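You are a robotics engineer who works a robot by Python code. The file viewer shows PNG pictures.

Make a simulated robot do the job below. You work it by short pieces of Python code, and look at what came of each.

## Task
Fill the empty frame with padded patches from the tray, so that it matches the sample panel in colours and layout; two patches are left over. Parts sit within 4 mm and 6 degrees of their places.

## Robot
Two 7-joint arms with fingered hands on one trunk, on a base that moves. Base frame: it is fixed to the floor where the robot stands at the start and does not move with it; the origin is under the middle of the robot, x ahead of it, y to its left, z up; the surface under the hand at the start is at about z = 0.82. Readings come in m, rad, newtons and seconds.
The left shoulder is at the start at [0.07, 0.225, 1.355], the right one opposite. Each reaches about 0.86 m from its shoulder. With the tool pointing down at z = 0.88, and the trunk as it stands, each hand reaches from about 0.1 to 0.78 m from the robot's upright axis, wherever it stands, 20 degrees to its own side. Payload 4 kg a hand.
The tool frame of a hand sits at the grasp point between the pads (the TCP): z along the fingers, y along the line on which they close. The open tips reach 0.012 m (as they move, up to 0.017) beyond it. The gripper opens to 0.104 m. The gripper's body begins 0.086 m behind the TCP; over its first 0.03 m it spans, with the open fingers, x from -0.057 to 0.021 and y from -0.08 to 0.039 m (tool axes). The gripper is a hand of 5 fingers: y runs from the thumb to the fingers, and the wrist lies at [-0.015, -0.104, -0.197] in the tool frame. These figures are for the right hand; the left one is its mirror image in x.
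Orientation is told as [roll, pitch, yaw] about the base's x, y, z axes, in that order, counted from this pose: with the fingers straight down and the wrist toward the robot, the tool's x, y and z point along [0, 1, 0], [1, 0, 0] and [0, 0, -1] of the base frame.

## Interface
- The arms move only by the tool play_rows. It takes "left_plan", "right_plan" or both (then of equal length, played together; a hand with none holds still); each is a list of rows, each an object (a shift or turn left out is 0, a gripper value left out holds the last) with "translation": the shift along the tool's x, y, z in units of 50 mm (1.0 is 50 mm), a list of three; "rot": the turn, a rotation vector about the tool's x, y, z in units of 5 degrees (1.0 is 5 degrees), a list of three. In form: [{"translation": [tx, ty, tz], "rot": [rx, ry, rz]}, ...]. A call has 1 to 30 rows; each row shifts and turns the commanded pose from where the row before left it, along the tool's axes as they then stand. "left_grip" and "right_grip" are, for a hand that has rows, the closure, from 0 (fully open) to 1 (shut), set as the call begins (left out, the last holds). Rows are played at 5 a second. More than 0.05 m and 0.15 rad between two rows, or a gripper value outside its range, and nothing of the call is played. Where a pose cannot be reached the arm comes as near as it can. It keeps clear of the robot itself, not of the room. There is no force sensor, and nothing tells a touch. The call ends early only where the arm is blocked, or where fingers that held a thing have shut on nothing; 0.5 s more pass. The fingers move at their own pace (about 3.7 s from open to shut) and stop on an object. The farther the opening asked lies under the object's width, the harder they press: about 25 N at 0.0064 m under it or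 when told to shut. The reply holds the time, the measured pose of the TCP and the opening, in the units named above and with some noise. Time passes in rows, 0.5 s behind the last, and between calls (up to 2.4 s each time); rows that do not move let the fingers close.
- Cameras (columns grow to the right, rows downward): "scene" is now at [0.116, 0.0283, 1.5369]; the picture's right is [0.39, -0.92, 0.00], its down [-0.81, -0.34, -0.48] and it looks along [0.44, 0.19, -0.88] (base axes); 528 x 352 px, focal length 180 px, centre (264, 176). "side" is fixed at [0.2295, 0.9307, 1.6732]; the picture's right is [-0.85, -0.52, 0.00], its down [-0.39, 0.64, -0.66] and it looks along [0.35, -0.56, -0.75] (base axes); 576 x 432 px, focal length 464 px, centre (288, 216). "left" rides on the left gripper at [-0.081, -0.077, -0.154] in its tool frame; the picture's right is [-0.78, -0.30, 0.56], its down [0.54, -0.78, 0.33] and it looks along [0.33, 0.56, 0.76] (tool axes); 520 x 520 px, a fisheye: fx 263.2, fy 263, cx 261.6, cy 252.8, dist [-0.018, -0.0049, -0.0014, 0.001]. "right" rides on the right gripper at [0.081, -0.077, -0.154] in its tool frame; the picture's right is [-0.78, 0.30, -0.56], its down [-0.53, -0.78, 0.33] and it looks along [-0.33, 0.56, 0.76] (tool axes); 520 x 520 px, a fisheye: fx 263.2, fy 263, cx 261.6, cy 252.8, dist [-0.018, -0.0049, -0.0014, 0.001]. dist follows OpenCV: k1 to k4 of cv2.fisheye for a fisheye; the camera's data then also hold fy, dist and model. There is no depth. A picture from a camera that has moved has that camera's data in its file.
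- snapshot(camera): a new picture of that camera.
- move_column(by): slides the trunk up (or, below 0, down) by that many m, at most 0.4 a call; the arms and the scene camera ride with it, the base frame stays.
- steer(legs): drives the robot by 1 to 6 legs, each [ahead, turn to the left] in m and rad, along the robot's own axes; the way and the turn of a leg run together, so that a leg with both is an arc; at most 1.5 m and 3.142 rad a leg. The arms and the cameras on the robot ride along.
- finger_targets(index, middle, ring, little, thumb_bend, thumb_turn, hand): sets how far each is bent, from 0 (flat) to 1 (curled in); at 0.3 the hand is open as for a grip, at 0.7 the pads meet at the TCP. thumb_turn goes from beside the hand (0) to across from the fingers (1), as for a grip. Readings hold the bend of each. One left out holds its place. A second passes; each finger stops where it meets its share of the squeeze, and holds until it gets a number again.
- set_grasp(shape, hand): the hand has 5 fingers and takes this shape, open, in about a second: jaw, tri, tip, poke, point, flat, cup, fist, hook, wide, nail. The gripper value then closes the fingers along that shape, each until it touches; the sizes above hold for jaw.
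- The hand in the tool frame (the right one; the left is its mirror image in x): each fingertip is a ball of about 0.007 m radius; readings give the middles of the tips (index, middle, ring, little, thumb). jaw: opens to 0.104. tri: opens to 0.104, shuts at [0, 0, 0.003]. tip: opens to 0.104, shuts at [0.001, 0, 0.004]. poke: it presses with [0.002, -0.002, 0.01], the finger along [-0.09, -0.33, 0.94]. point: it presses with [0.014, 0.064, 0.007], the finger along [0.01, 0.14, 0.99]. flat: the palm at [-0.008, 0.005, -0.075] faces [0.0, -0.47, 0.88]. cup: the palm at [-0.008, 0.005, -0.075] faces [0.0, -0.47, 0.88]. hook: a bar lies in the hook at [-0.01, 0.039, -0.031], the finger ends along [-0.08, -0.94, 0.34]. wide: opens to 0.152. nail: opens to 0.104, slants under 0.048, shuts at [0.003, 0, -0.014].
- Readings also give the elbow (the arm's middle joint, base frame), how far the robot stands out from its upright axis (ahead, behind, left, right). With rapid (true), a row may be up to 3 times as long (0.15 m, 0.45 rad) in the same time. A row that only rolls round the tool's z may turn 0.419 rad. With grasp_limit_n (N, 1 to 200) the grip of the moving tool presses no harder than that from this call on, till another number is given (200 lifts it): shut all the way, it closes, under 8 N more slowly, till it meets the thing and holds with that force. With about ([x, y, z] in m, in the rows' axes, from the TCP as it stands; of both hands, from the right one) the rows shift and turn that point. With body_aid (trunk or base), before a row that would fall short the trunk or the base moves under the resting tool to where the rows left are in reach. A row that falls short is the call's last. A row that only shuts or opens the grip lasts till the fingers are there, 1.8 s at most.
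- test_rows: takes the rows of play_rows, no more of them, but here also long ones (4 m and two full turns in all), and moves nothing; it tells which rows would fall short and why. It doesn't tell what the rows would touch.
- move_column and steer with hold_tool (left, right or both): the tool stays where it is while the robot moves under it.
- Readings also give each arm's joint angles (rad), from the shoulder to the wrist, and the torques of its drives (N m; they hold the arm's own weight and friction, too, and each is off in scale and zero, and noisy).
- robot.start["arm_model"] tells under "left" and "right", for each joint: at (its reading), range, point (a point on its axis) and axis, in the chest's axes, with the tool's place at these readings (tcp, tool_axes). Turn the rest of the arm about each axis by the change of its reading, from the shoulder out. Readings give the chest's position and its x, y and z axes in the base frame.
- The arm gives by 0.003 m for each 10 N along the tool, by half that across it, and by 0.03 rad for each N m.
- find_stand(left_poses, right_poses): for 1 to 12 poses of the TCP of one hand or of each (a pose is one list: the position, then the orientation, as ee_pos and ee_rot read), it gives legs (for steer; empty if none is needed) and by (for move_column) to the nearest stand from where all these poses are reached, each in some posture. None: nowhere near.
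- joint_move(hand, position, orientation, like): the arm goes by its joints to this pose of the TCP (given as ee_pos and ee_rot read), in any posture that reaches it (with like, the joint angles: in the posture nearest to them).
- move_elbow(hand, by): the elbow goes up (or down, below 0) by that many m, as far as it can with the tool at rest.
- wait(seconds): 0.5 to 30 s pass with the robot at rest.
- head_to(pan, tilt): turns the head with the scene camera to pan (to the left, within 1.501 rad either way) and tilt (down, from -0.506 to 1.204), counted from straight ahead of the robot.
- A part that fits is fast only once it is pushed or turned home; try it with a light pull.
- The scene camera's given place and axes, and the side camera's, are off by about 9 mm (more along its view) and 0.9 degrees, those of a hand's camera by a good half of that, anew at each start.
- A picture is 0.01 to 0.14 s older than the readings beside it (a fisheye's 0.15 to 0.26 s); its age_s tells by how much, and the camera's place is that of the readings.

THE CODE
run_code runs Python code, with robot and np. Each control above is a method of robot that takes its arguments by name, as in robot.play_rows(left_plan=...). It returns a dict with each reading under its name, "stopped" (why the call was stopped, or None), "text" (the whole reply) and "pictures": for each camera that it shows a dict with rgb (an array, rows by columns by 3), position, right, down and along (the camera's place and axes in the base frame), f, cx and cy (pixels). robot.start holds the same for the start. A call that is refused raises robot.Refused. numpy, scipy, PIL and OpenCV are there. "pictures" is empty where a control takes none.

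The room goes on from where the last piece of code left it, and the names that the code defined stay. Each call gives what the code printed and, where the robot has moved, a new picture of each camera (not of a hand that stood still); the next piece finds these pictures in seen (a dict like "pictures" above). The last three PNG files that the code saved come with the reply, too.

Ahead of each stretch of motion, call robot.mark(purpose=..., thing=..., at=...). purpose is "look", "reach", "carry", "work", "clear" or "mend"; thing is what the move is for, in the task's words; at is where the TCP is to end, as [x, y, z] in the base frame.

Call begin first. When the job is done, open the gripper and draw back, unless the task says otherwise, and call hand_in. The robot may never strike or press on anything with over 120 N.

Request:
begin()

```text
The code runs in /workdir/runs/start0.
time_s: 0.0
left_ee_pos: [0.2816, 0.3907, 1.0455]
left_ee_rot: [-0.003, 0.0, -0.002]
left_finger_gap: 0.1038
left_shape: jaw
left_bend: [0.3, 0.3, 0.3, 0.3, 0.3, 0.97]
left_fingertips: [[-0.0059, 0.0584, 0.0026], [0.0112, 0.0593, 0.0036], [0.0279, 0.0604, 0.0004], [0.043, 0.0571, -0.0182], [0.0002, -0.0585, 0.0015]]
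left_joint angles: [-0.771, 0.501, 0.791, 2.51, 0.906, -1.297, 0.019]
left_joint torques: [-2.07, 5.81, 4.34, 3.88, -0.01, 0.83, -0.04]
left_elbow: [-0.1162, 0.3953, 1.1423]
right_ee_pos: [0.5409, -0.0164, 1.1021]
right_ee_rot: [0.0, 0.0, 0.001]
right_finger_gap: 0.1038
right_shape: jaw
right_bend: [0.3, 0.3, 0.3, 0.3, 0.3, 0.97]
right_fingertips: [[0.0064, 0.0579, 0.0027], [-0.011, 0.0593, 0.0046], [-0.0286, 0.0594, -0.0001], [-0.0426, 0.0566, -0.0189], [0.0002, -0.0591, 0.0014]]
right_joint angles: [0.768, 0.14, -0.799, 1.845, 0.192, -1.827, 0.841]
right_joint torques: [15.28, -2.41, 4.38, 5.38, -0.52, 0.32, 0.12]
right_elbow: [0.3095, -0.2587, 1.1265]
trunk travel left (down, up): [-0.85, 0.09]
robot x, y, heading: [0.0015, 0.0022, -0.001]
stands out: [0.618, 0.27, 0.474, 0.325]
chest position: [0.0015, 0.001, 1.3538]
chest axes: [[1.0, 0.0, -0.0001], [0.0, 1.0, -0.0001], [0.0001, 0.0001, 1.0]]
head pan, tilt: [0.401, 1.068]
at 0 s; pictures: scene, right, left, side
```

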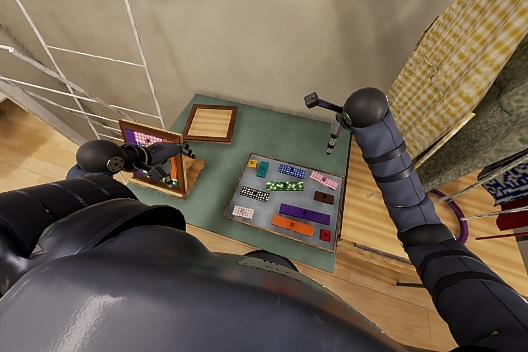

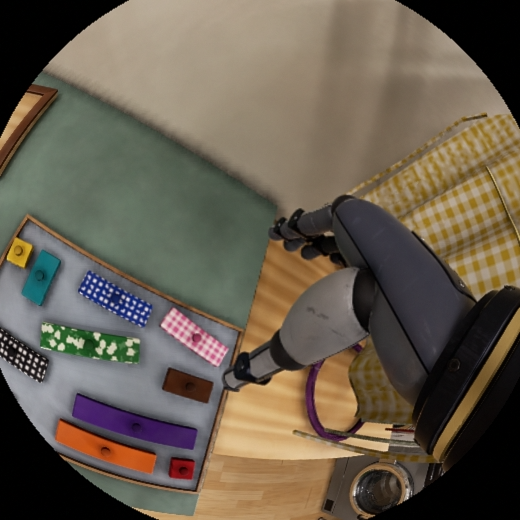

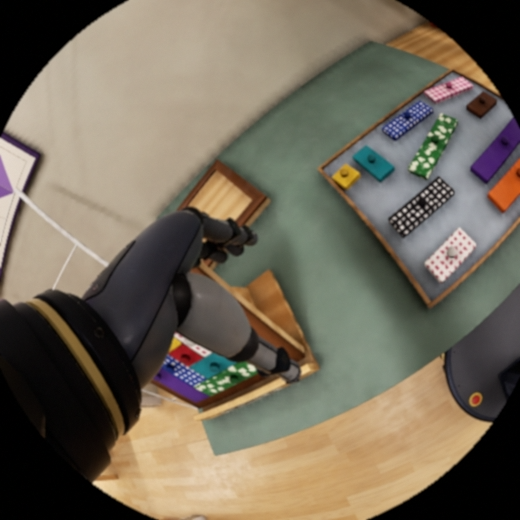

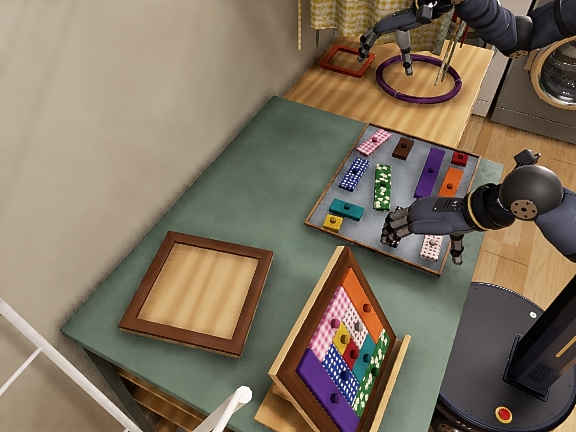

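```python
from PIL import Image
import cv2, os
print(os.getcwd(), os.listdir('.'))
S=robot.start
print(S.keys())
for k,p in S['pictures'].items():
    print(k,{kk:(v if kk!='rgb' else v.shape) for kk,v in p.items()})
def crop(p,box,sc,name):
    im=Image.fromarray(np.asarray(p['rgb']).astype(np.uint8)).crop(box)
    im=im.resize((int(im.width*sc),int(im.height*sc)),Image.BICUBIC); im.save(name)
P=S['pictures']
crop(P['side'],(250,230,430,432),5,'a.png')
crop(P['side'],(290,110,500,290),5,'b.png')
crop(P['scene'],(100,80,360,280),4,'c.png')
print(S['arm_model'])
```

```text
/workdir/runs/start0 ['now.json', '.link', '.new', '.mark', '.shown', 'printed.txt', 'pics']
dict_keys(['stopped', 'text', 'time_s', 'left_ee_pos', 'left_ee_rot', 'left_finger_gap', 'left_shape', 'left_bend', 'left_fingertips', 'left_joint angles', 'left_joint torques', 'left_elbow', 'right_ee_pos', 'right_ee_rot', 'right_finger_gap', 'right_shape', 'right_bend', 'right_fingertips', 'right_joint angles', 'right_joint torques', 'right_elbow', 'trunk travel left (down, up)', 'robot x, y, heading', 'stands out', 'chest position', 'chest axes', 'head pan, tilt', 'pictures', 'arm_model'])
scene {'position': array([0.116 , 0.0283, 1.5369]), 'right': array([ 3.914e-01, -9.202e-01,  1.000e-04]), 'down': array([-0.8064, -0.343 , -0.4818]), 'along': array([ 0.4434,  0.1885, -0.8763]), 'f': 180.4, 'cx': 264.0, 'cy': 176.0, 'age_s': 0.03, 'rgb': (352, 528, 3)}
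right {'position': array([0.4647, 0.0639, 1.2572]), 'right': array([ 0.2951, -0.7764,  0.5569]), 'down': array([-0.7777, -0.5338, -0.332 ]), 'along': array([ 0.555 , -0.3351, -0.7613]), 'f': 263.2, 'cx': 261.6, 'cy': 252.8, 'fy': 263.0, 'dist': array([-0.018 , -0.0049, -0.0014,  0.001 ]), 'model': 'fisheye', 'age_s': 0.192, 'rgb': (520, 520, 3)}
left {'position': array([0.2056, 0.3107, 1.201 ]), 'right': array([-0.2992, -0.7777, -0.5529]), 'down': array([-0.7759,  0.5356, -0.3334]), 'along': array([ 0.5553,  0.3292, -0.7637]), 'f': 263.2, 'cx': 261.6, 'cy': 252.8, 'fy': 263.0, 'dist': array([-0.018 , -0.0049, -0.0014,  0.001 ]), 'model': 'fisheye', 'age_s': 0.214, 'rgb': (520, 520, 3)}
side {'position': array([0.2295, 0.9307, 1.6732]), 'right': array([-0.8512, -0.5249,  0.    ]), 'down': array([-0.3948,  0.6401, -0.6591]), 'along': array([ 0.346, -0.561, -0.752]), 'f': 464.4, 'cx': 288.0, 'cy': 216.0, 'age_s': 0.082, 'rgb': (432, 576, 3)}
{'left': {'at': [-0.77144, 0.50161, 0.79081, 2.50996, 0.90495, -1.29678, 0.02007], 'range': [[-1.15192, 2.96706], [-0.40143, 2.56563], [-2.56563, 2.56563], [0.03491, 2.51327], [-2.86234, 2.86234], [-2.00713, 2.00713], [-3.00197, 3.00197]], 'point': [[0.0698, 0.1548, 0.0001], [0.0698, 0.2248, 0.0001], [0.0093, 0.2724, -0.0621], [-0.117, 0.396, -0.2122], [-0.0198, 0.4097, -0.1876], [0.1766, 0.4055, -0.1112], [0.2097, 0.4053, -0.1551]], 'axis': [[0.0, -1.0, -0.0001], [0.717, 0.0001, -0.697], [0.6111, -0.481, 0.6286], [0.274, -0.6165, -0.7381], [-0.9317, 0.0202, -0.3627], [-0.0183, -0.9998, -0.0086], [-0.6015, 0.0042, 0.7989]], 'slides': [False, False, False, False, False, False, False], 'tcp': [0.2809, 0.3896, -0.3084], 'tool_axes': [[0.0023, 1.0, -0.0035], [1.0, -0.0023, -0.0004], [-0.0004, -0.0035, -1.0]]}, 'right': {'at': [0.76864, 0.1398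, -0.79884, 1.84551, 0.19146, -1.82771, 0.84073], 'range': [[-1.15192, 2.96706], [-0.40143, 2.56563], [-2.56563, 2.56563], [0.03491, 2.51327], [-2.86234, 2.86234], [-2.00713, 2.00713], [-3.00197, 3.00197]], 'point': [[0.0698, -0.1552, 0.0001], [0.0698, -0.2252, 0.0], [0.138, -0.239, -0.0704], [0.3085, -0.257, -0.2266], [0.3608, -0.1843, -0.1794], [0.4372, -0.0324, -0.0549], [0.4703, -0.0324, -0.0988]], 'axis': [[0.0, -1.0, -0.0001], [-0.7188, 0.0001, -0.6953], [0.6885, -0.1393, -0.7118], [0.4474, -0.6908, 0.568], [0.3626, 0.7207, 0.5909], [0.5948, -0.6671, 0.4486], [0.6018, -0.0005, -0.7987]], 'slides': [False, False, False, False, False, False, False], 'tcp': [0.5417, -0.0175, -0.2521], 'tool_axes': [[0.0005, 1.0, -0.0003], [1.0, -0.0005, 0.0], [0.0, -0.0003, -1.0]]}}
at 0 s; pictures: a.png, b.png, c.png
```

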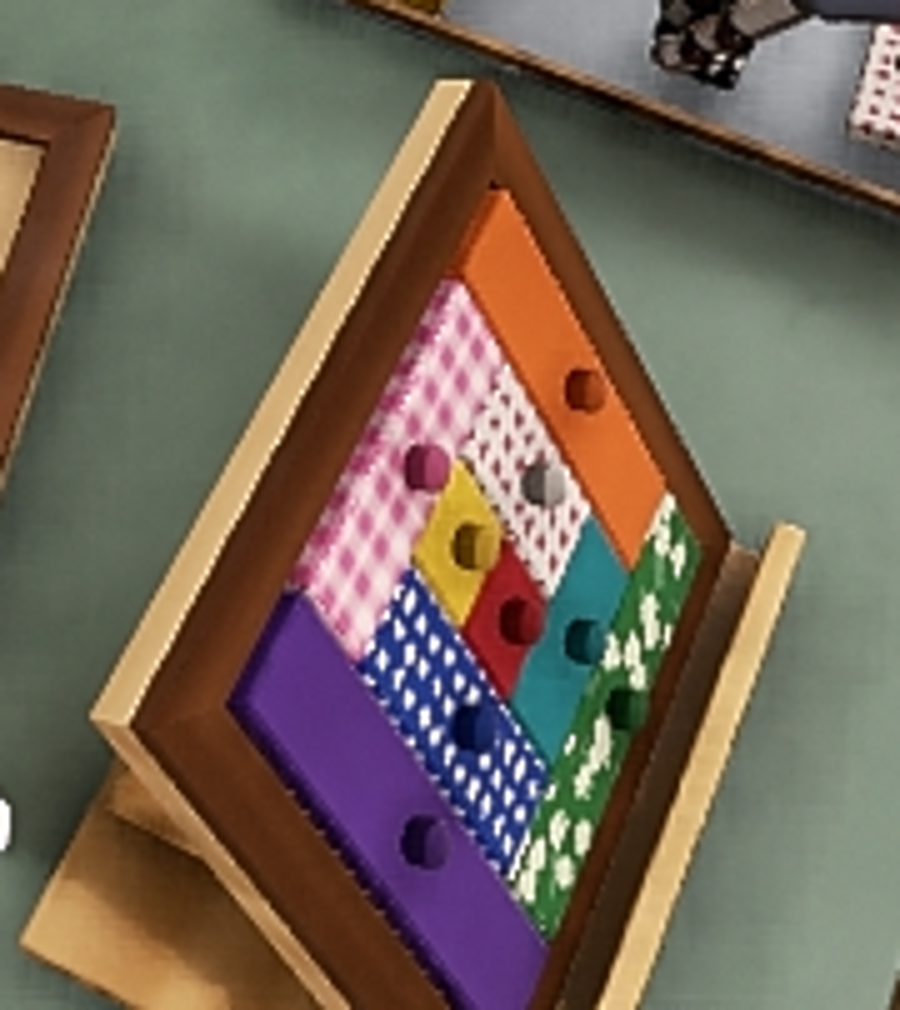

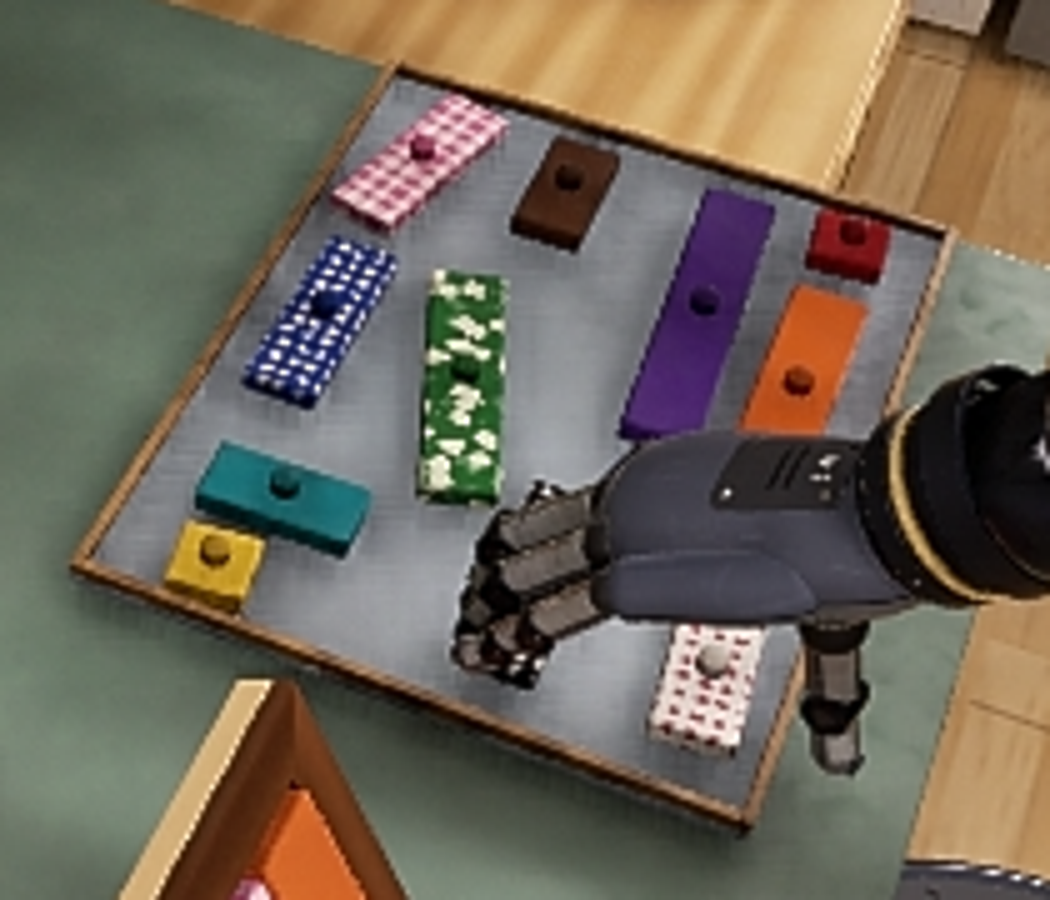

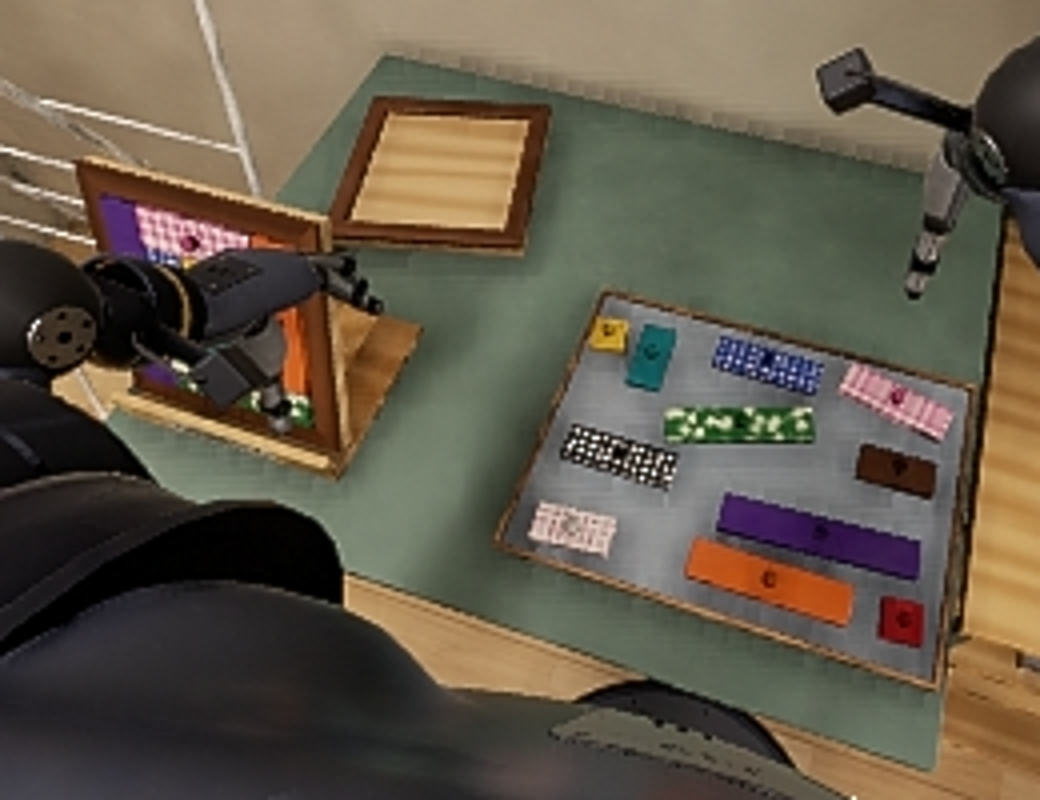

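```python
from scipy.spatial.transform import Rotation as Rot
from scipy.optimize import least_squares
def camR(p): return np.array([p['right'],p['down'],p['along']])
def proj(p,X):
    X=np.asarray(X,float); c=(X-p['position'])@camR(p).T
    if p.get('model')=='fisheye':
        r=np.hypot(c[...,0],c[...,1]); th=np.arctan2(r,c[...,2]); k=p['dist']
        td=th*(1+k[0]*th**2+k[1]*th**4+k[2]*th**6+k[3]*th**8); s=td/np.maximum(r,1e-12)
        return np.stack([p['cx']+p['f']*c[...,0]*s,p['cy']+p['fy']*c[...,1]*s],-1)
    return np.stack([p['cx']+p['f']*c[...,0]/c[...,2],p['cy']+p['f']*c[...,1]/c[...,2]],-1)
def ray(p,uv):
    u,v=uv
    if p.get('model')=='fisheye':
        a=(u-p['cx'])/p['f']; b=(v-p['cy'])/p['fy']; td=np.hypot(a,b); k=p['dist']; th=td
        for _ in range(20): th=td/(1+k[0]*th**2+k[1]*th**4+k[2]*th**6+k[3]*th**8)
        d=np.array([a/td*np.sin(th),b/td*np.sin(th),np.cos(th)])
    else:
        d=np.array([(u-p['cx'])/p['f'],(v-p['cy'])/p['f'],1.]); d/=np.linalg.norm(d)
    return d@camR(p)
def onz(p,uv,z):
    d=ray(p,uv); return p['position']+d*(z-p['position'][2])/d[2]
def tri(obs):
    A=np.zeros((3,3));b=np.zeros(3)
    for p,uv in obs:
        d=ray(p,uv);M=np.eye(3)-np.outer(d,d);A+=M;b+=M@p['position']
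    X=np.linalg.solve(A,b)
    return X,[np.round(proj(p,X)-uv,1) for p,uv in obs]
def top(p,xr,yr,z,res=0.0005,grid=0.05):
    xs=np.arange(xr[1],xr[0],-res); ys=np.arange(yr[1],yr[0],-res)
    Y,X=np.meshgrid(ys,xs); uv=proj(p,np.stack([X,Y,np.full_like(X,z)],-1)).astype(np.float32)
    im=cv2.remap(np.asarray(p['rgb']).astype(np.uint8),uv[...,0],uv[...,1],cv2.INTER_CUBIC)
    if grid:
        for x in np.arange(np.ceil(xr[0]/grid)*grid,xr[1],grid):
            r=int(round((xr[1]-x)/res)); cv2.putText(im,'%.2f'%x,(0,r),0,0.4,(255,255,0)); 
            for y in np.arange(np.ceil(yr[0]/grid)*grid,yr[1],grid):
                c=int(round((yr[1]-y)/res)); cv2.drawMarker(im,(c,r),(0,255,255),cv2.MARKER_CROSS,7,1)
        for y in np.arange(np.ceil(yr[0]/grid)*grid,yr[1],grid):
            c=int(round((yr[1]-y)/res)); cv2.putText(im,'%.2f'%y,(c,12),0,0.4,(255,255,0))
    return im
def save(im,n): Image.fromarray(im).save(n)
for k,n in zip(['scene','side','left'],'abc'):
    save(top(P[k],(0.15,0.85),(-0.2,0.8),0.83,0.001),n+'.png')
```

```text
at 0 s; pictures: a.png, b.png, c.png
```

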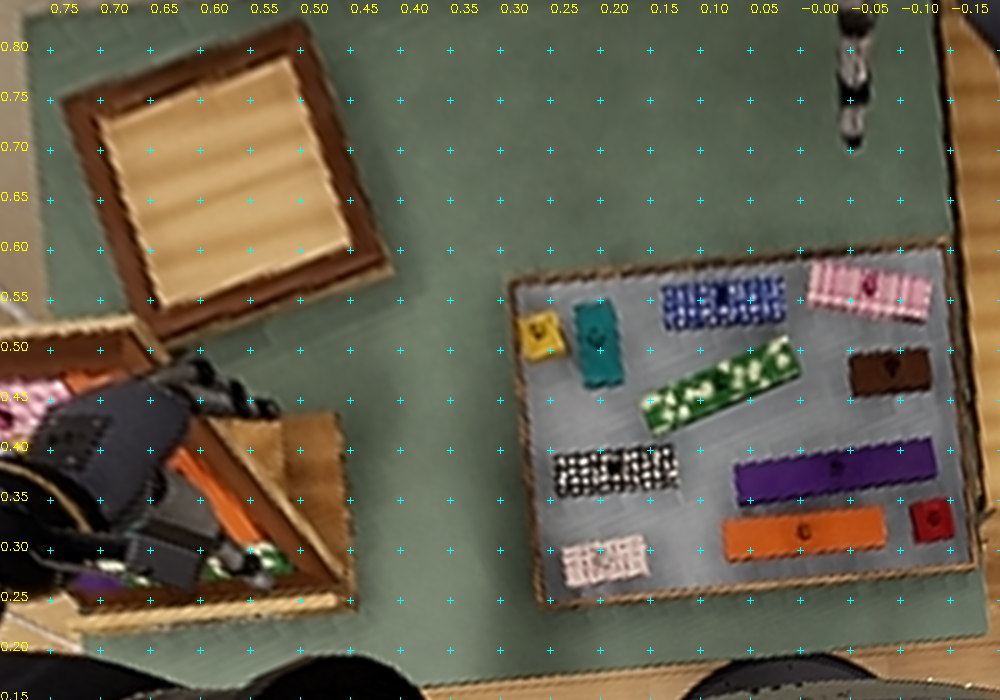

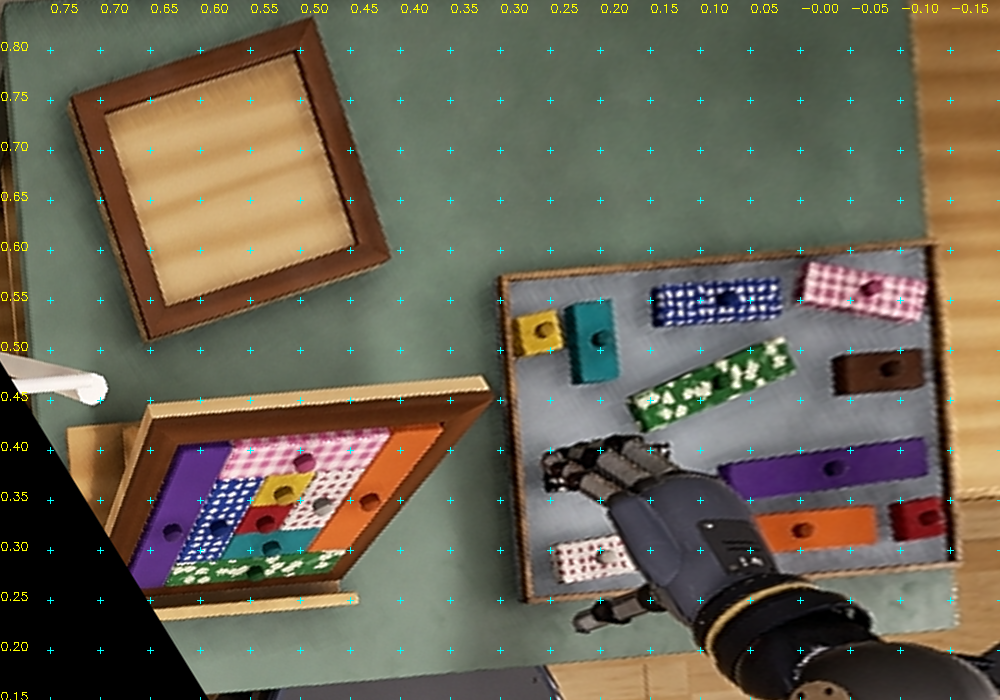

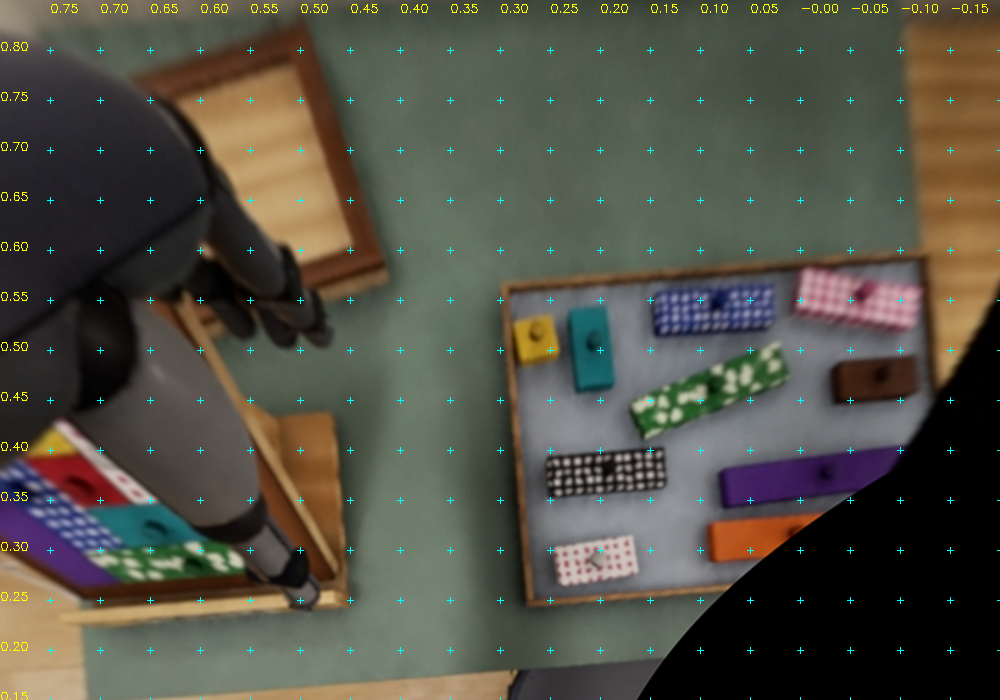

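```python
def snap(cam,n=1):
    acc=None;ps=[]
    for i in range(n):
        r=robot.snapshot(camera=cam); p=r['pictures'][cam]; ps.append((r,p))
        a=np.asarray(p['rgb']).astype(float); acc=a if acc is None else acc+a
    q=dict(ps[0][1]); q['rgb']=np.clip(acc/n+0.5,0,255).astype(np.uint8); q['flt']=acc/n
    for k in ['position','right','down','along']: q[k]=np.mean([np.array(p[k]) for r,p in ps],0)
    q['reads']=[{k:v for k,v in r.items() if k!='pictures'} for r,p in ps]
    q['allpos']=np.array([p['position'] for r,p in ps])
    return q
import time
t=time.time()
A0={k:snap(k,4) for k in ['scene','side','left','right']}
print(time.time()-t)
print(A0['left']['allpos']); print(A0['left']['reads'][0]['text'])
print([r.get('left_ee_pos') for r in A0['left']['reads']],[r.get('left_ee_rot') for r in A0['left']['reads']])
crop(A0['side'],(0,0,576,432),2.2,'a.png')
crop(A0['right'],(0,200,260,520),4,'b.png')
crop(A0['left'],(300,50,520,320),4.5,'c.png')
```

```text
9.414536714553833
[[0.2056 0.3107 1.201 ]
 [0.2056 0.3107 1.201 ]
 [0.2056 0.3107 1.201 ]
 [0.2056 0.3107 1.201 ]]
taken
[None, None, None, None] [None, None, None, None]
at 0 s; pictures: a.png, b.png, c.png
```

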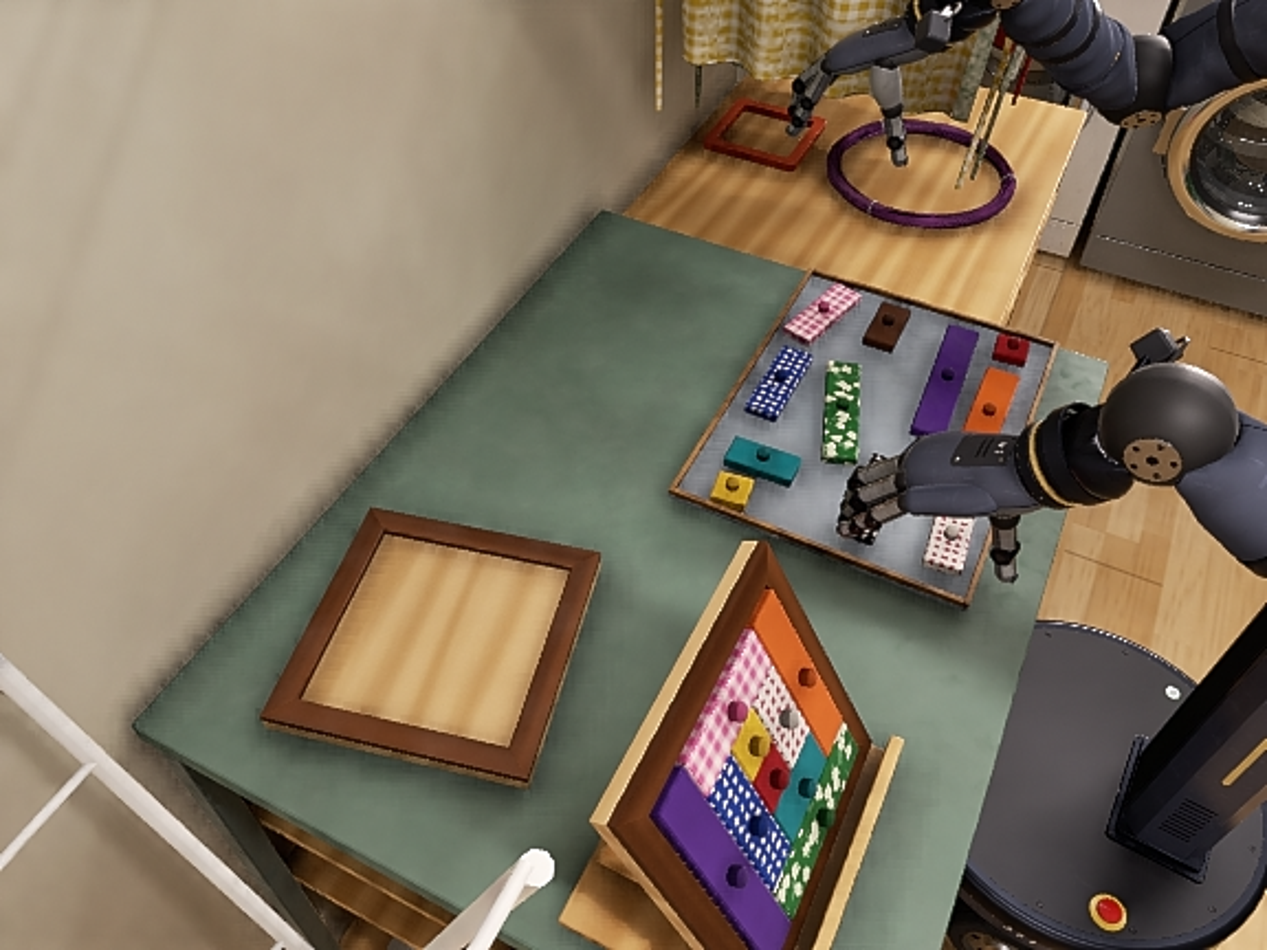

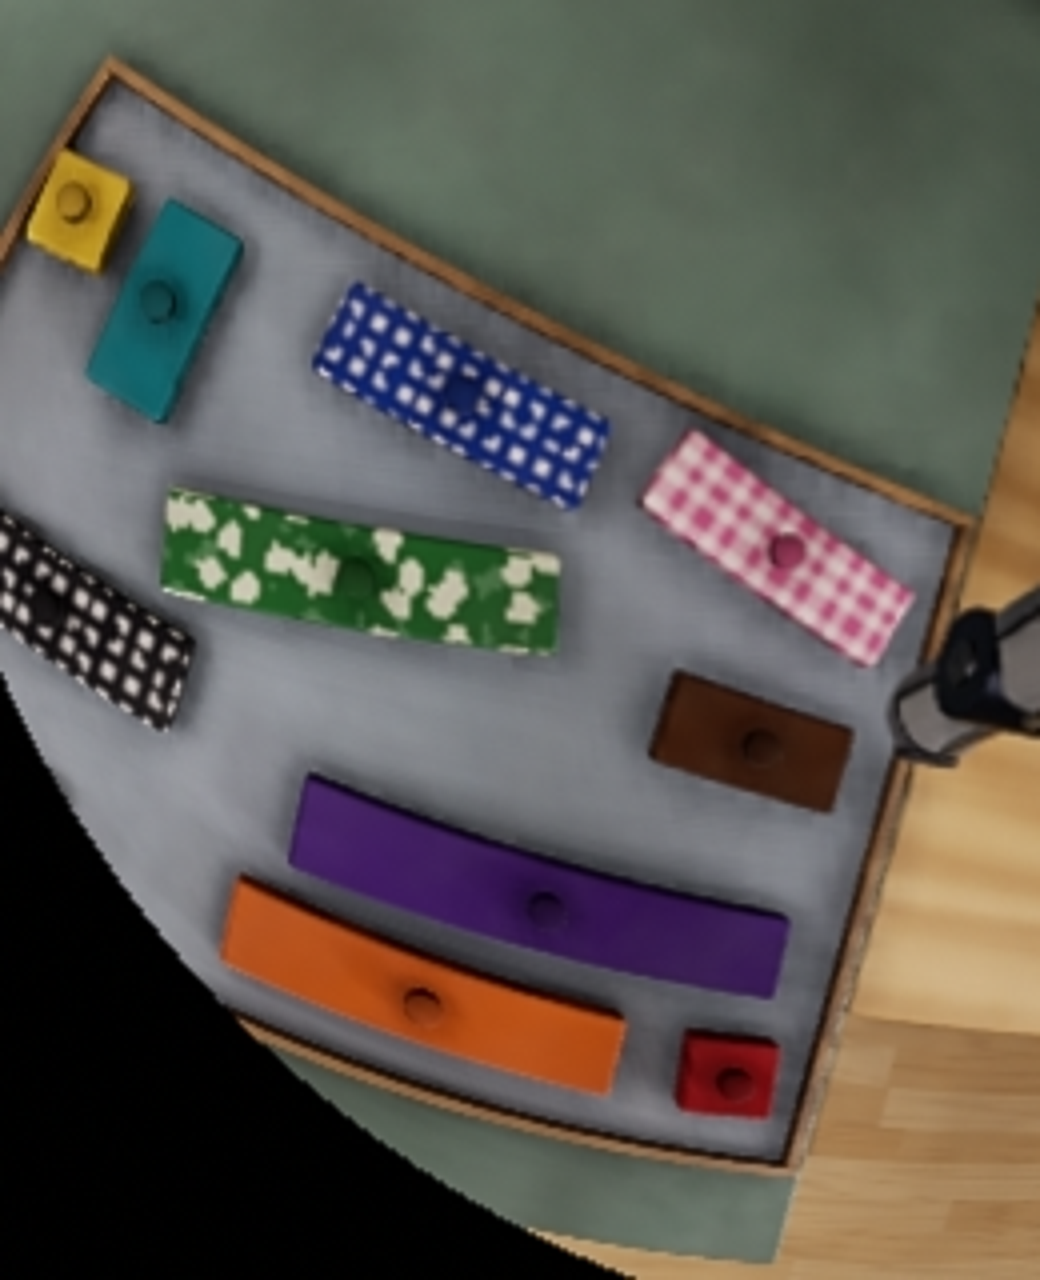

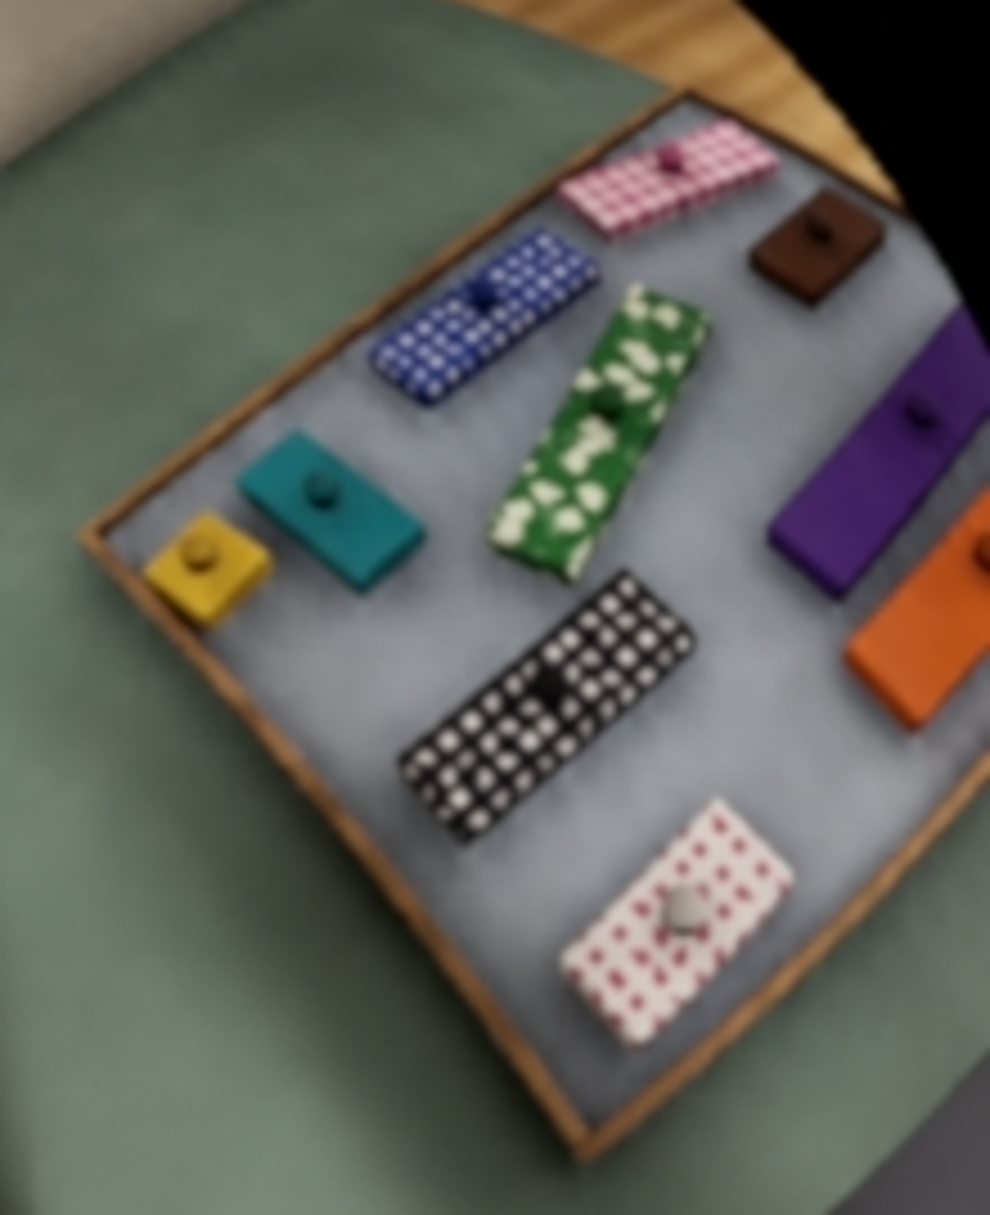

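```python
def cuv(box,sc,x,y): return (box[0]+(x+0.5)/sc-0.5, box[1]+(y+0.5)/sc-0.5)
sa=lambda x,y:cuv((250,230),5,x,y); sc_=lambda x,y:cuv((100,80),4,x,y); sf=lambda x,y:cuv((0,0),2.2,x,y)
print('easel top right',tri([(P['side'],sa(445,80)),(P['scene'],sc_(330,218))]))
print('easel top left',tri([(P['side'],sa(92,718)),(P['scene'],sc_(78,157))]))
print('ledge right',tri([(P['side'],sa(803,530)),(P['scene'],sc_(330,470))]))
print('table far left corner',tri([(P['side'],sf(133,727)),(P['scene'],sc_(386,56))]))
print('table near right corner',tri([(P['side'],sf(1106,360)),(P['scene'],sc_(935,768))]))
print('frame outer',tri([(P['side'],sf(262,717)),(P['scene'],sc_(372,97))]),tri([(P['side'],sf(372,508)),(P['scene'],sc_(551,105))]),tri([(P['side'],sf(600,552)),(P['scene'],sc_(524,249))]))
for z in (0.2,0.25,0.3,0.35):
    print(z,[np.round(onz(P['side'],sf(*a),z),3) for a in [(1137,738),(1105,835),(1203,880),(1040,622),(1100,945),(962,870)]])
print([np.round(onz(P['side'],sf(*a),0.82),3) for a in [(1106,360),(1020,660),(950,930)]])
crop(A0['scene'],(0,0,264,220),4.5,'a.png')
crop(A0['side'],(100,210,300,380),6,'b.png')
crop(A0['left'],(0,100,330,460),3.3,'c.png')
```

```text
easel top right (array([0.40996637, 0.47221845, 1.04223405]), [array([0.3, 0.3]), array([ 0.1, -0.2])])
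easel top left (array([0.38179342, 0.72677607, 1.05026443]), [array([3.5, 3.5]), array([ 1.1, -1.4])])
ledge right (array([0.24571481, 0.44958219, 0.84248963]), [array([1. , 0.7]), array([ 0.3, -0.4])])
table far left corner (array([0.85434357, 0.7937629 , 0.81144441]), [array([0.8, 1.1]), array([ 0.2, -0.5])])
table near right corner (array([ 0.22542533, -0.19768822,  0.80052302]), [array([0.4, 0.2]), array([ 0.1, -0.3])])
frame outer (array([0.74176632, 0.73126504, 0.84127622]), [array([1. , 1.3]), array([ 0.2, -0.5])]) (array([0.8252327 , 0.4922878 , 0.83848514]), [array([0.1, 0.1]), array([ 0. , -0.1])]) (array([0.5902046 , 0.41002117, 0.82987167]), [array([0.6, 0.8]), array([ 0.2, -0.4])])
0.2 [array([-0.049, -0.117,  0.2  ]), array([-0.048,  0.065,  0.2  ]), array([-0.184,  0.058,  0.2  ]), array([ 0.145, -0.249,  0.2  ]), array([-0.083,  0.223,  0.2  ]), array([0.113, 0.224, 0.2  ])]
0.25 [array([-0.04 , -0.081,  0.25 ]), array([-0.038,  0.095,  0.25 ]), array([-0.17 ,  0.088,  0.25 ]), array([ 0.148, -0.209,  0.25 ]), array([-0.072,  0.247,  0.25 ]), array([0.117, 0.248, 0.25 ])]
0.3 [array([-0.03 , -0.046,  0.3  ]), array([-0.029,  0.124,  0.3  ]), array([-0.156,  0.117,  0.3  ]), array([ 0.151, -0.169,  0.3  ]), array([-0.061,  0.271,  0.3  ]), array([0.121, 0.272, 0.3  ])]
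0.35 [array([-0.021, -0.01 ,  0.35 ]), array([-0.019,  0.153,  0.35 ]), array([-0.142,  0.147,  0.35 ]), array([ 0.154, -0.129,  0.35 ]), array([-0.051,  0.295,  0.35 ]), array([0.125, 0.296, 0.35 ])]
[array([ 0.227, -0.173,  0.82 ]), array([0.184, 0.3  , 0.82 ]), array([0.154, 0.573, 0.82 ])]
at 0 s; pictures: a.png, b.png, c.png
```

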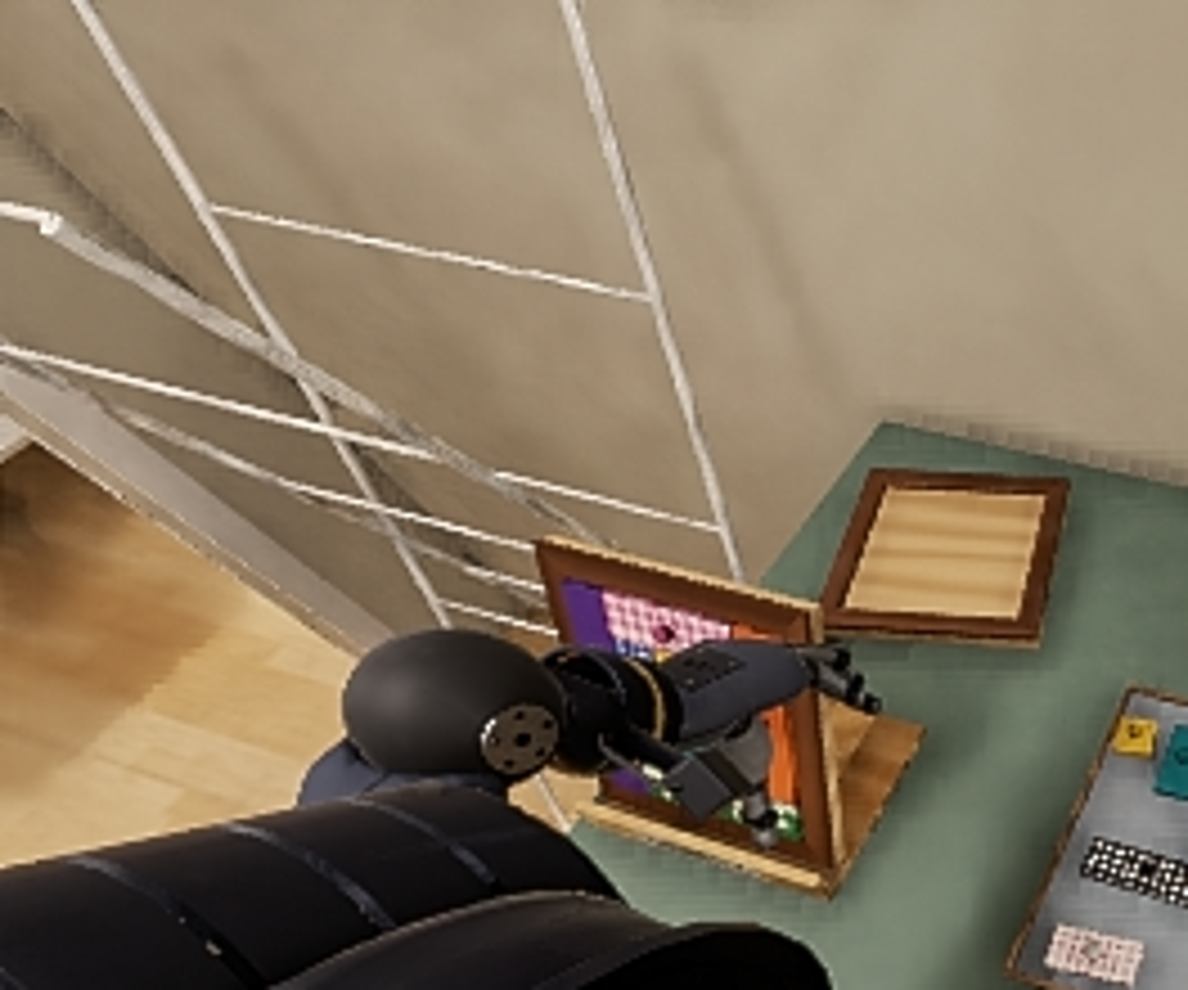

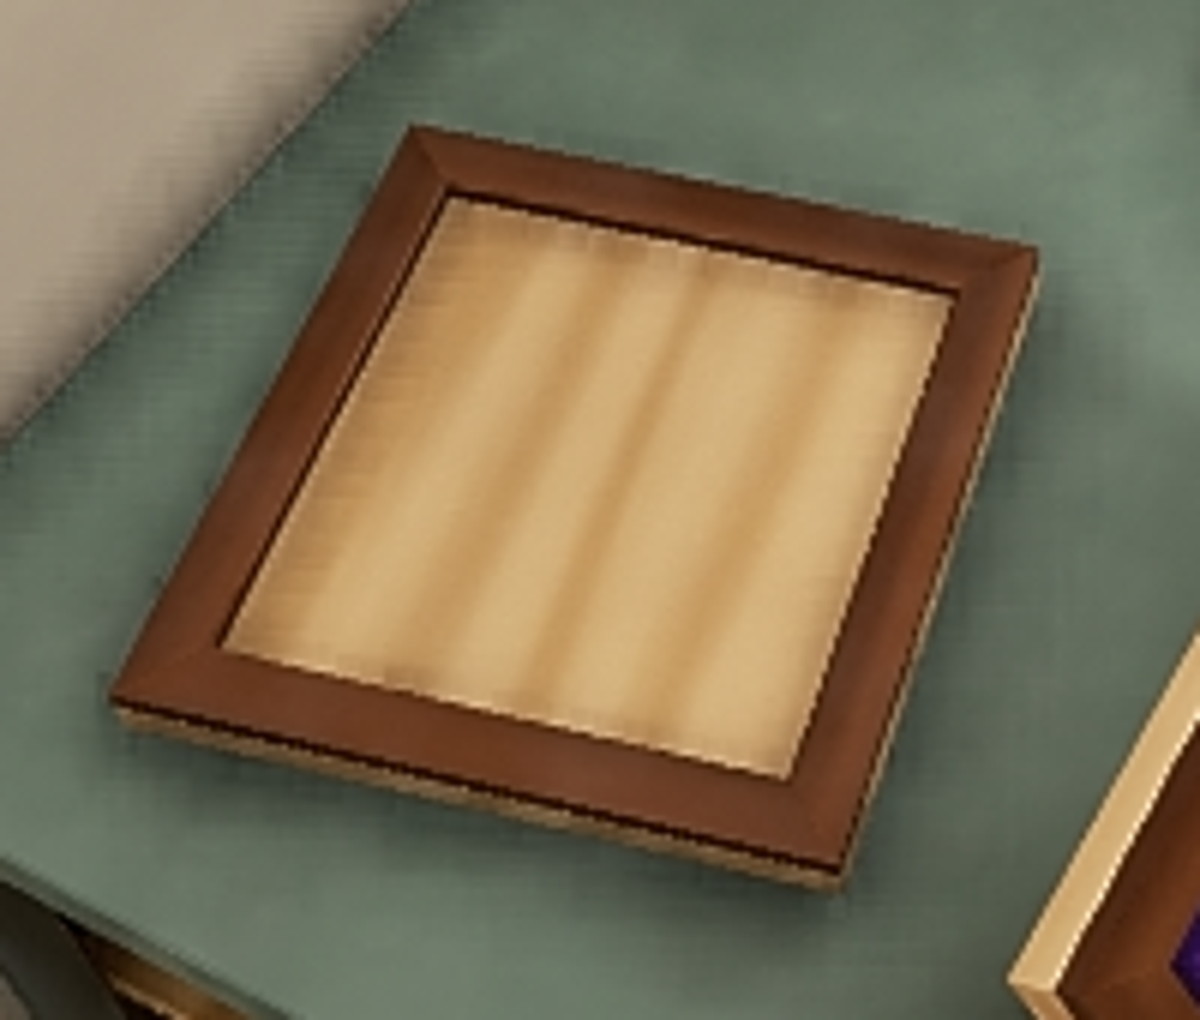

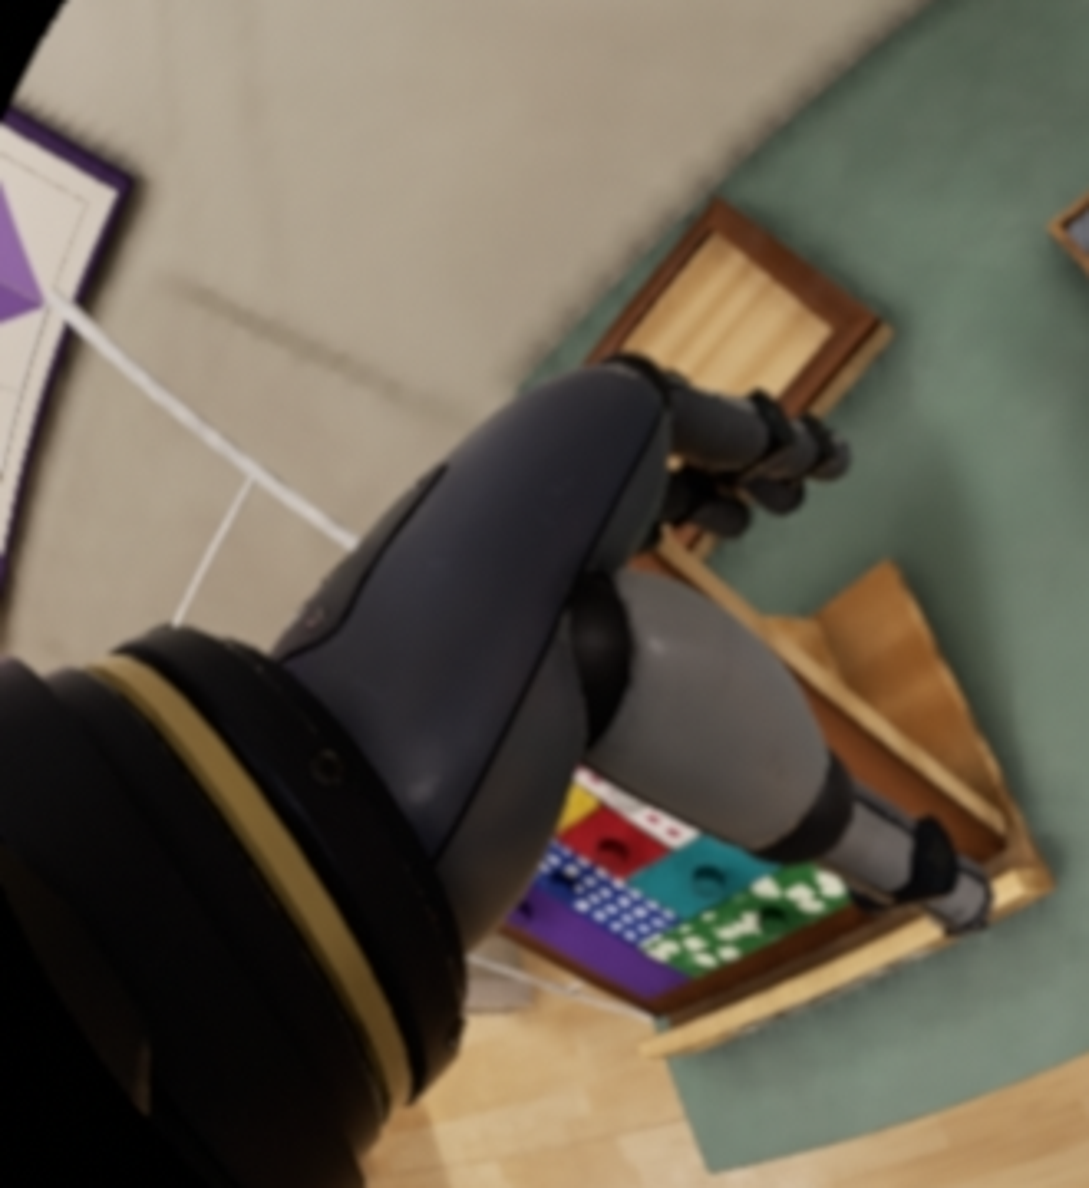

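```python
def bright(p,g=0.55):
    q=dict(p); q['rgb']=(255*(np.asarray(p['rgb'])/255.)**g).astype(np.uint8); return q
crop(bright(A0['side']),(40,300,280,432),5,'a.png')
crop(bright(A0['side']),(400,100,576,432),3.5,'b.png')
crop(bright(A0['scene']),(170,190,430,330),4.5,'c.png')
phi=np.radians(17.7); FC=np.array([0.668,0.572])
def cell(c,r,FC=FC,phi=phi,u=0.04):
    up=np.array([np.cos(phi),np.sin(phi)]); lf=np.array([-np.sin(phi),np.cos(phi)])
    return FC+up*(2-r)*u+lf*(2-c)*u
LAY={'purple':(0,2,5,0),'pink':(2,0,3,90),'orange':(4,1.5,4,0),'green':(2.5,4,4,90),'blue':(1,2,3,0),'yellow':(2,1,1,0),'red':(2,2,1,0),'white':(3,1.5,2,0),'teal':(2.5,3,2,90)}
TR={'purple':(0.378,-0.031,98.5),'pink':(0.556,-0.066,82),'orange':(0.317,0.0,95),'green':(0.463,0.083,112),'blue':(0.545,0.078,93.5),'yellow':(0.514,0.258,5),'red':(0.33,-0.126,8),'white':(0.29,0.197,96),'teal':(0.506,0.205,3)}
for k,v in LAY.items(): print(k,np.round(cell(*v[:2]),3))
poses=[[*cell(0,2),0.855,0,0,0.9],[*cell(2,0),0.855,0,0,0.6],[*cell(4,1.5),0.855,0,0,0.9],[0.378,-0.031,0.85,0,0,-0.83],[0.556,-0.066,0.85,0,0,0.15],[0.317,0,0.85,0,0,-0.9],[0.33,-0.126,0.85,0,0,-0.9],[0.29,0.197,0.85,0,0,-0.9]]
poses=[[float(x) for x in p] for p in poses]
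print(robot.find_stand(left_poses=poses)['text'])
print(robot.find_stand(right_poses=poses)['text'])
```

```text
purple [0.644 0.648]
pink [0.744 0.596]
orange [0.711 0.502]
green [0.598 0.529]
blue [0.656 0.61 ]
yellow [0.706 0.584]
red [0.668 0.572]
white [0.699 0.54 ]
teal [0.636 0.541]
legs: [[0.0, -1.571], [-0.3, 0.0], [0.0, 0.524]]
by: 0.0
legs: None
by: None
at 0 s; pictures: scene, side, a.png, b.png, c.png
```

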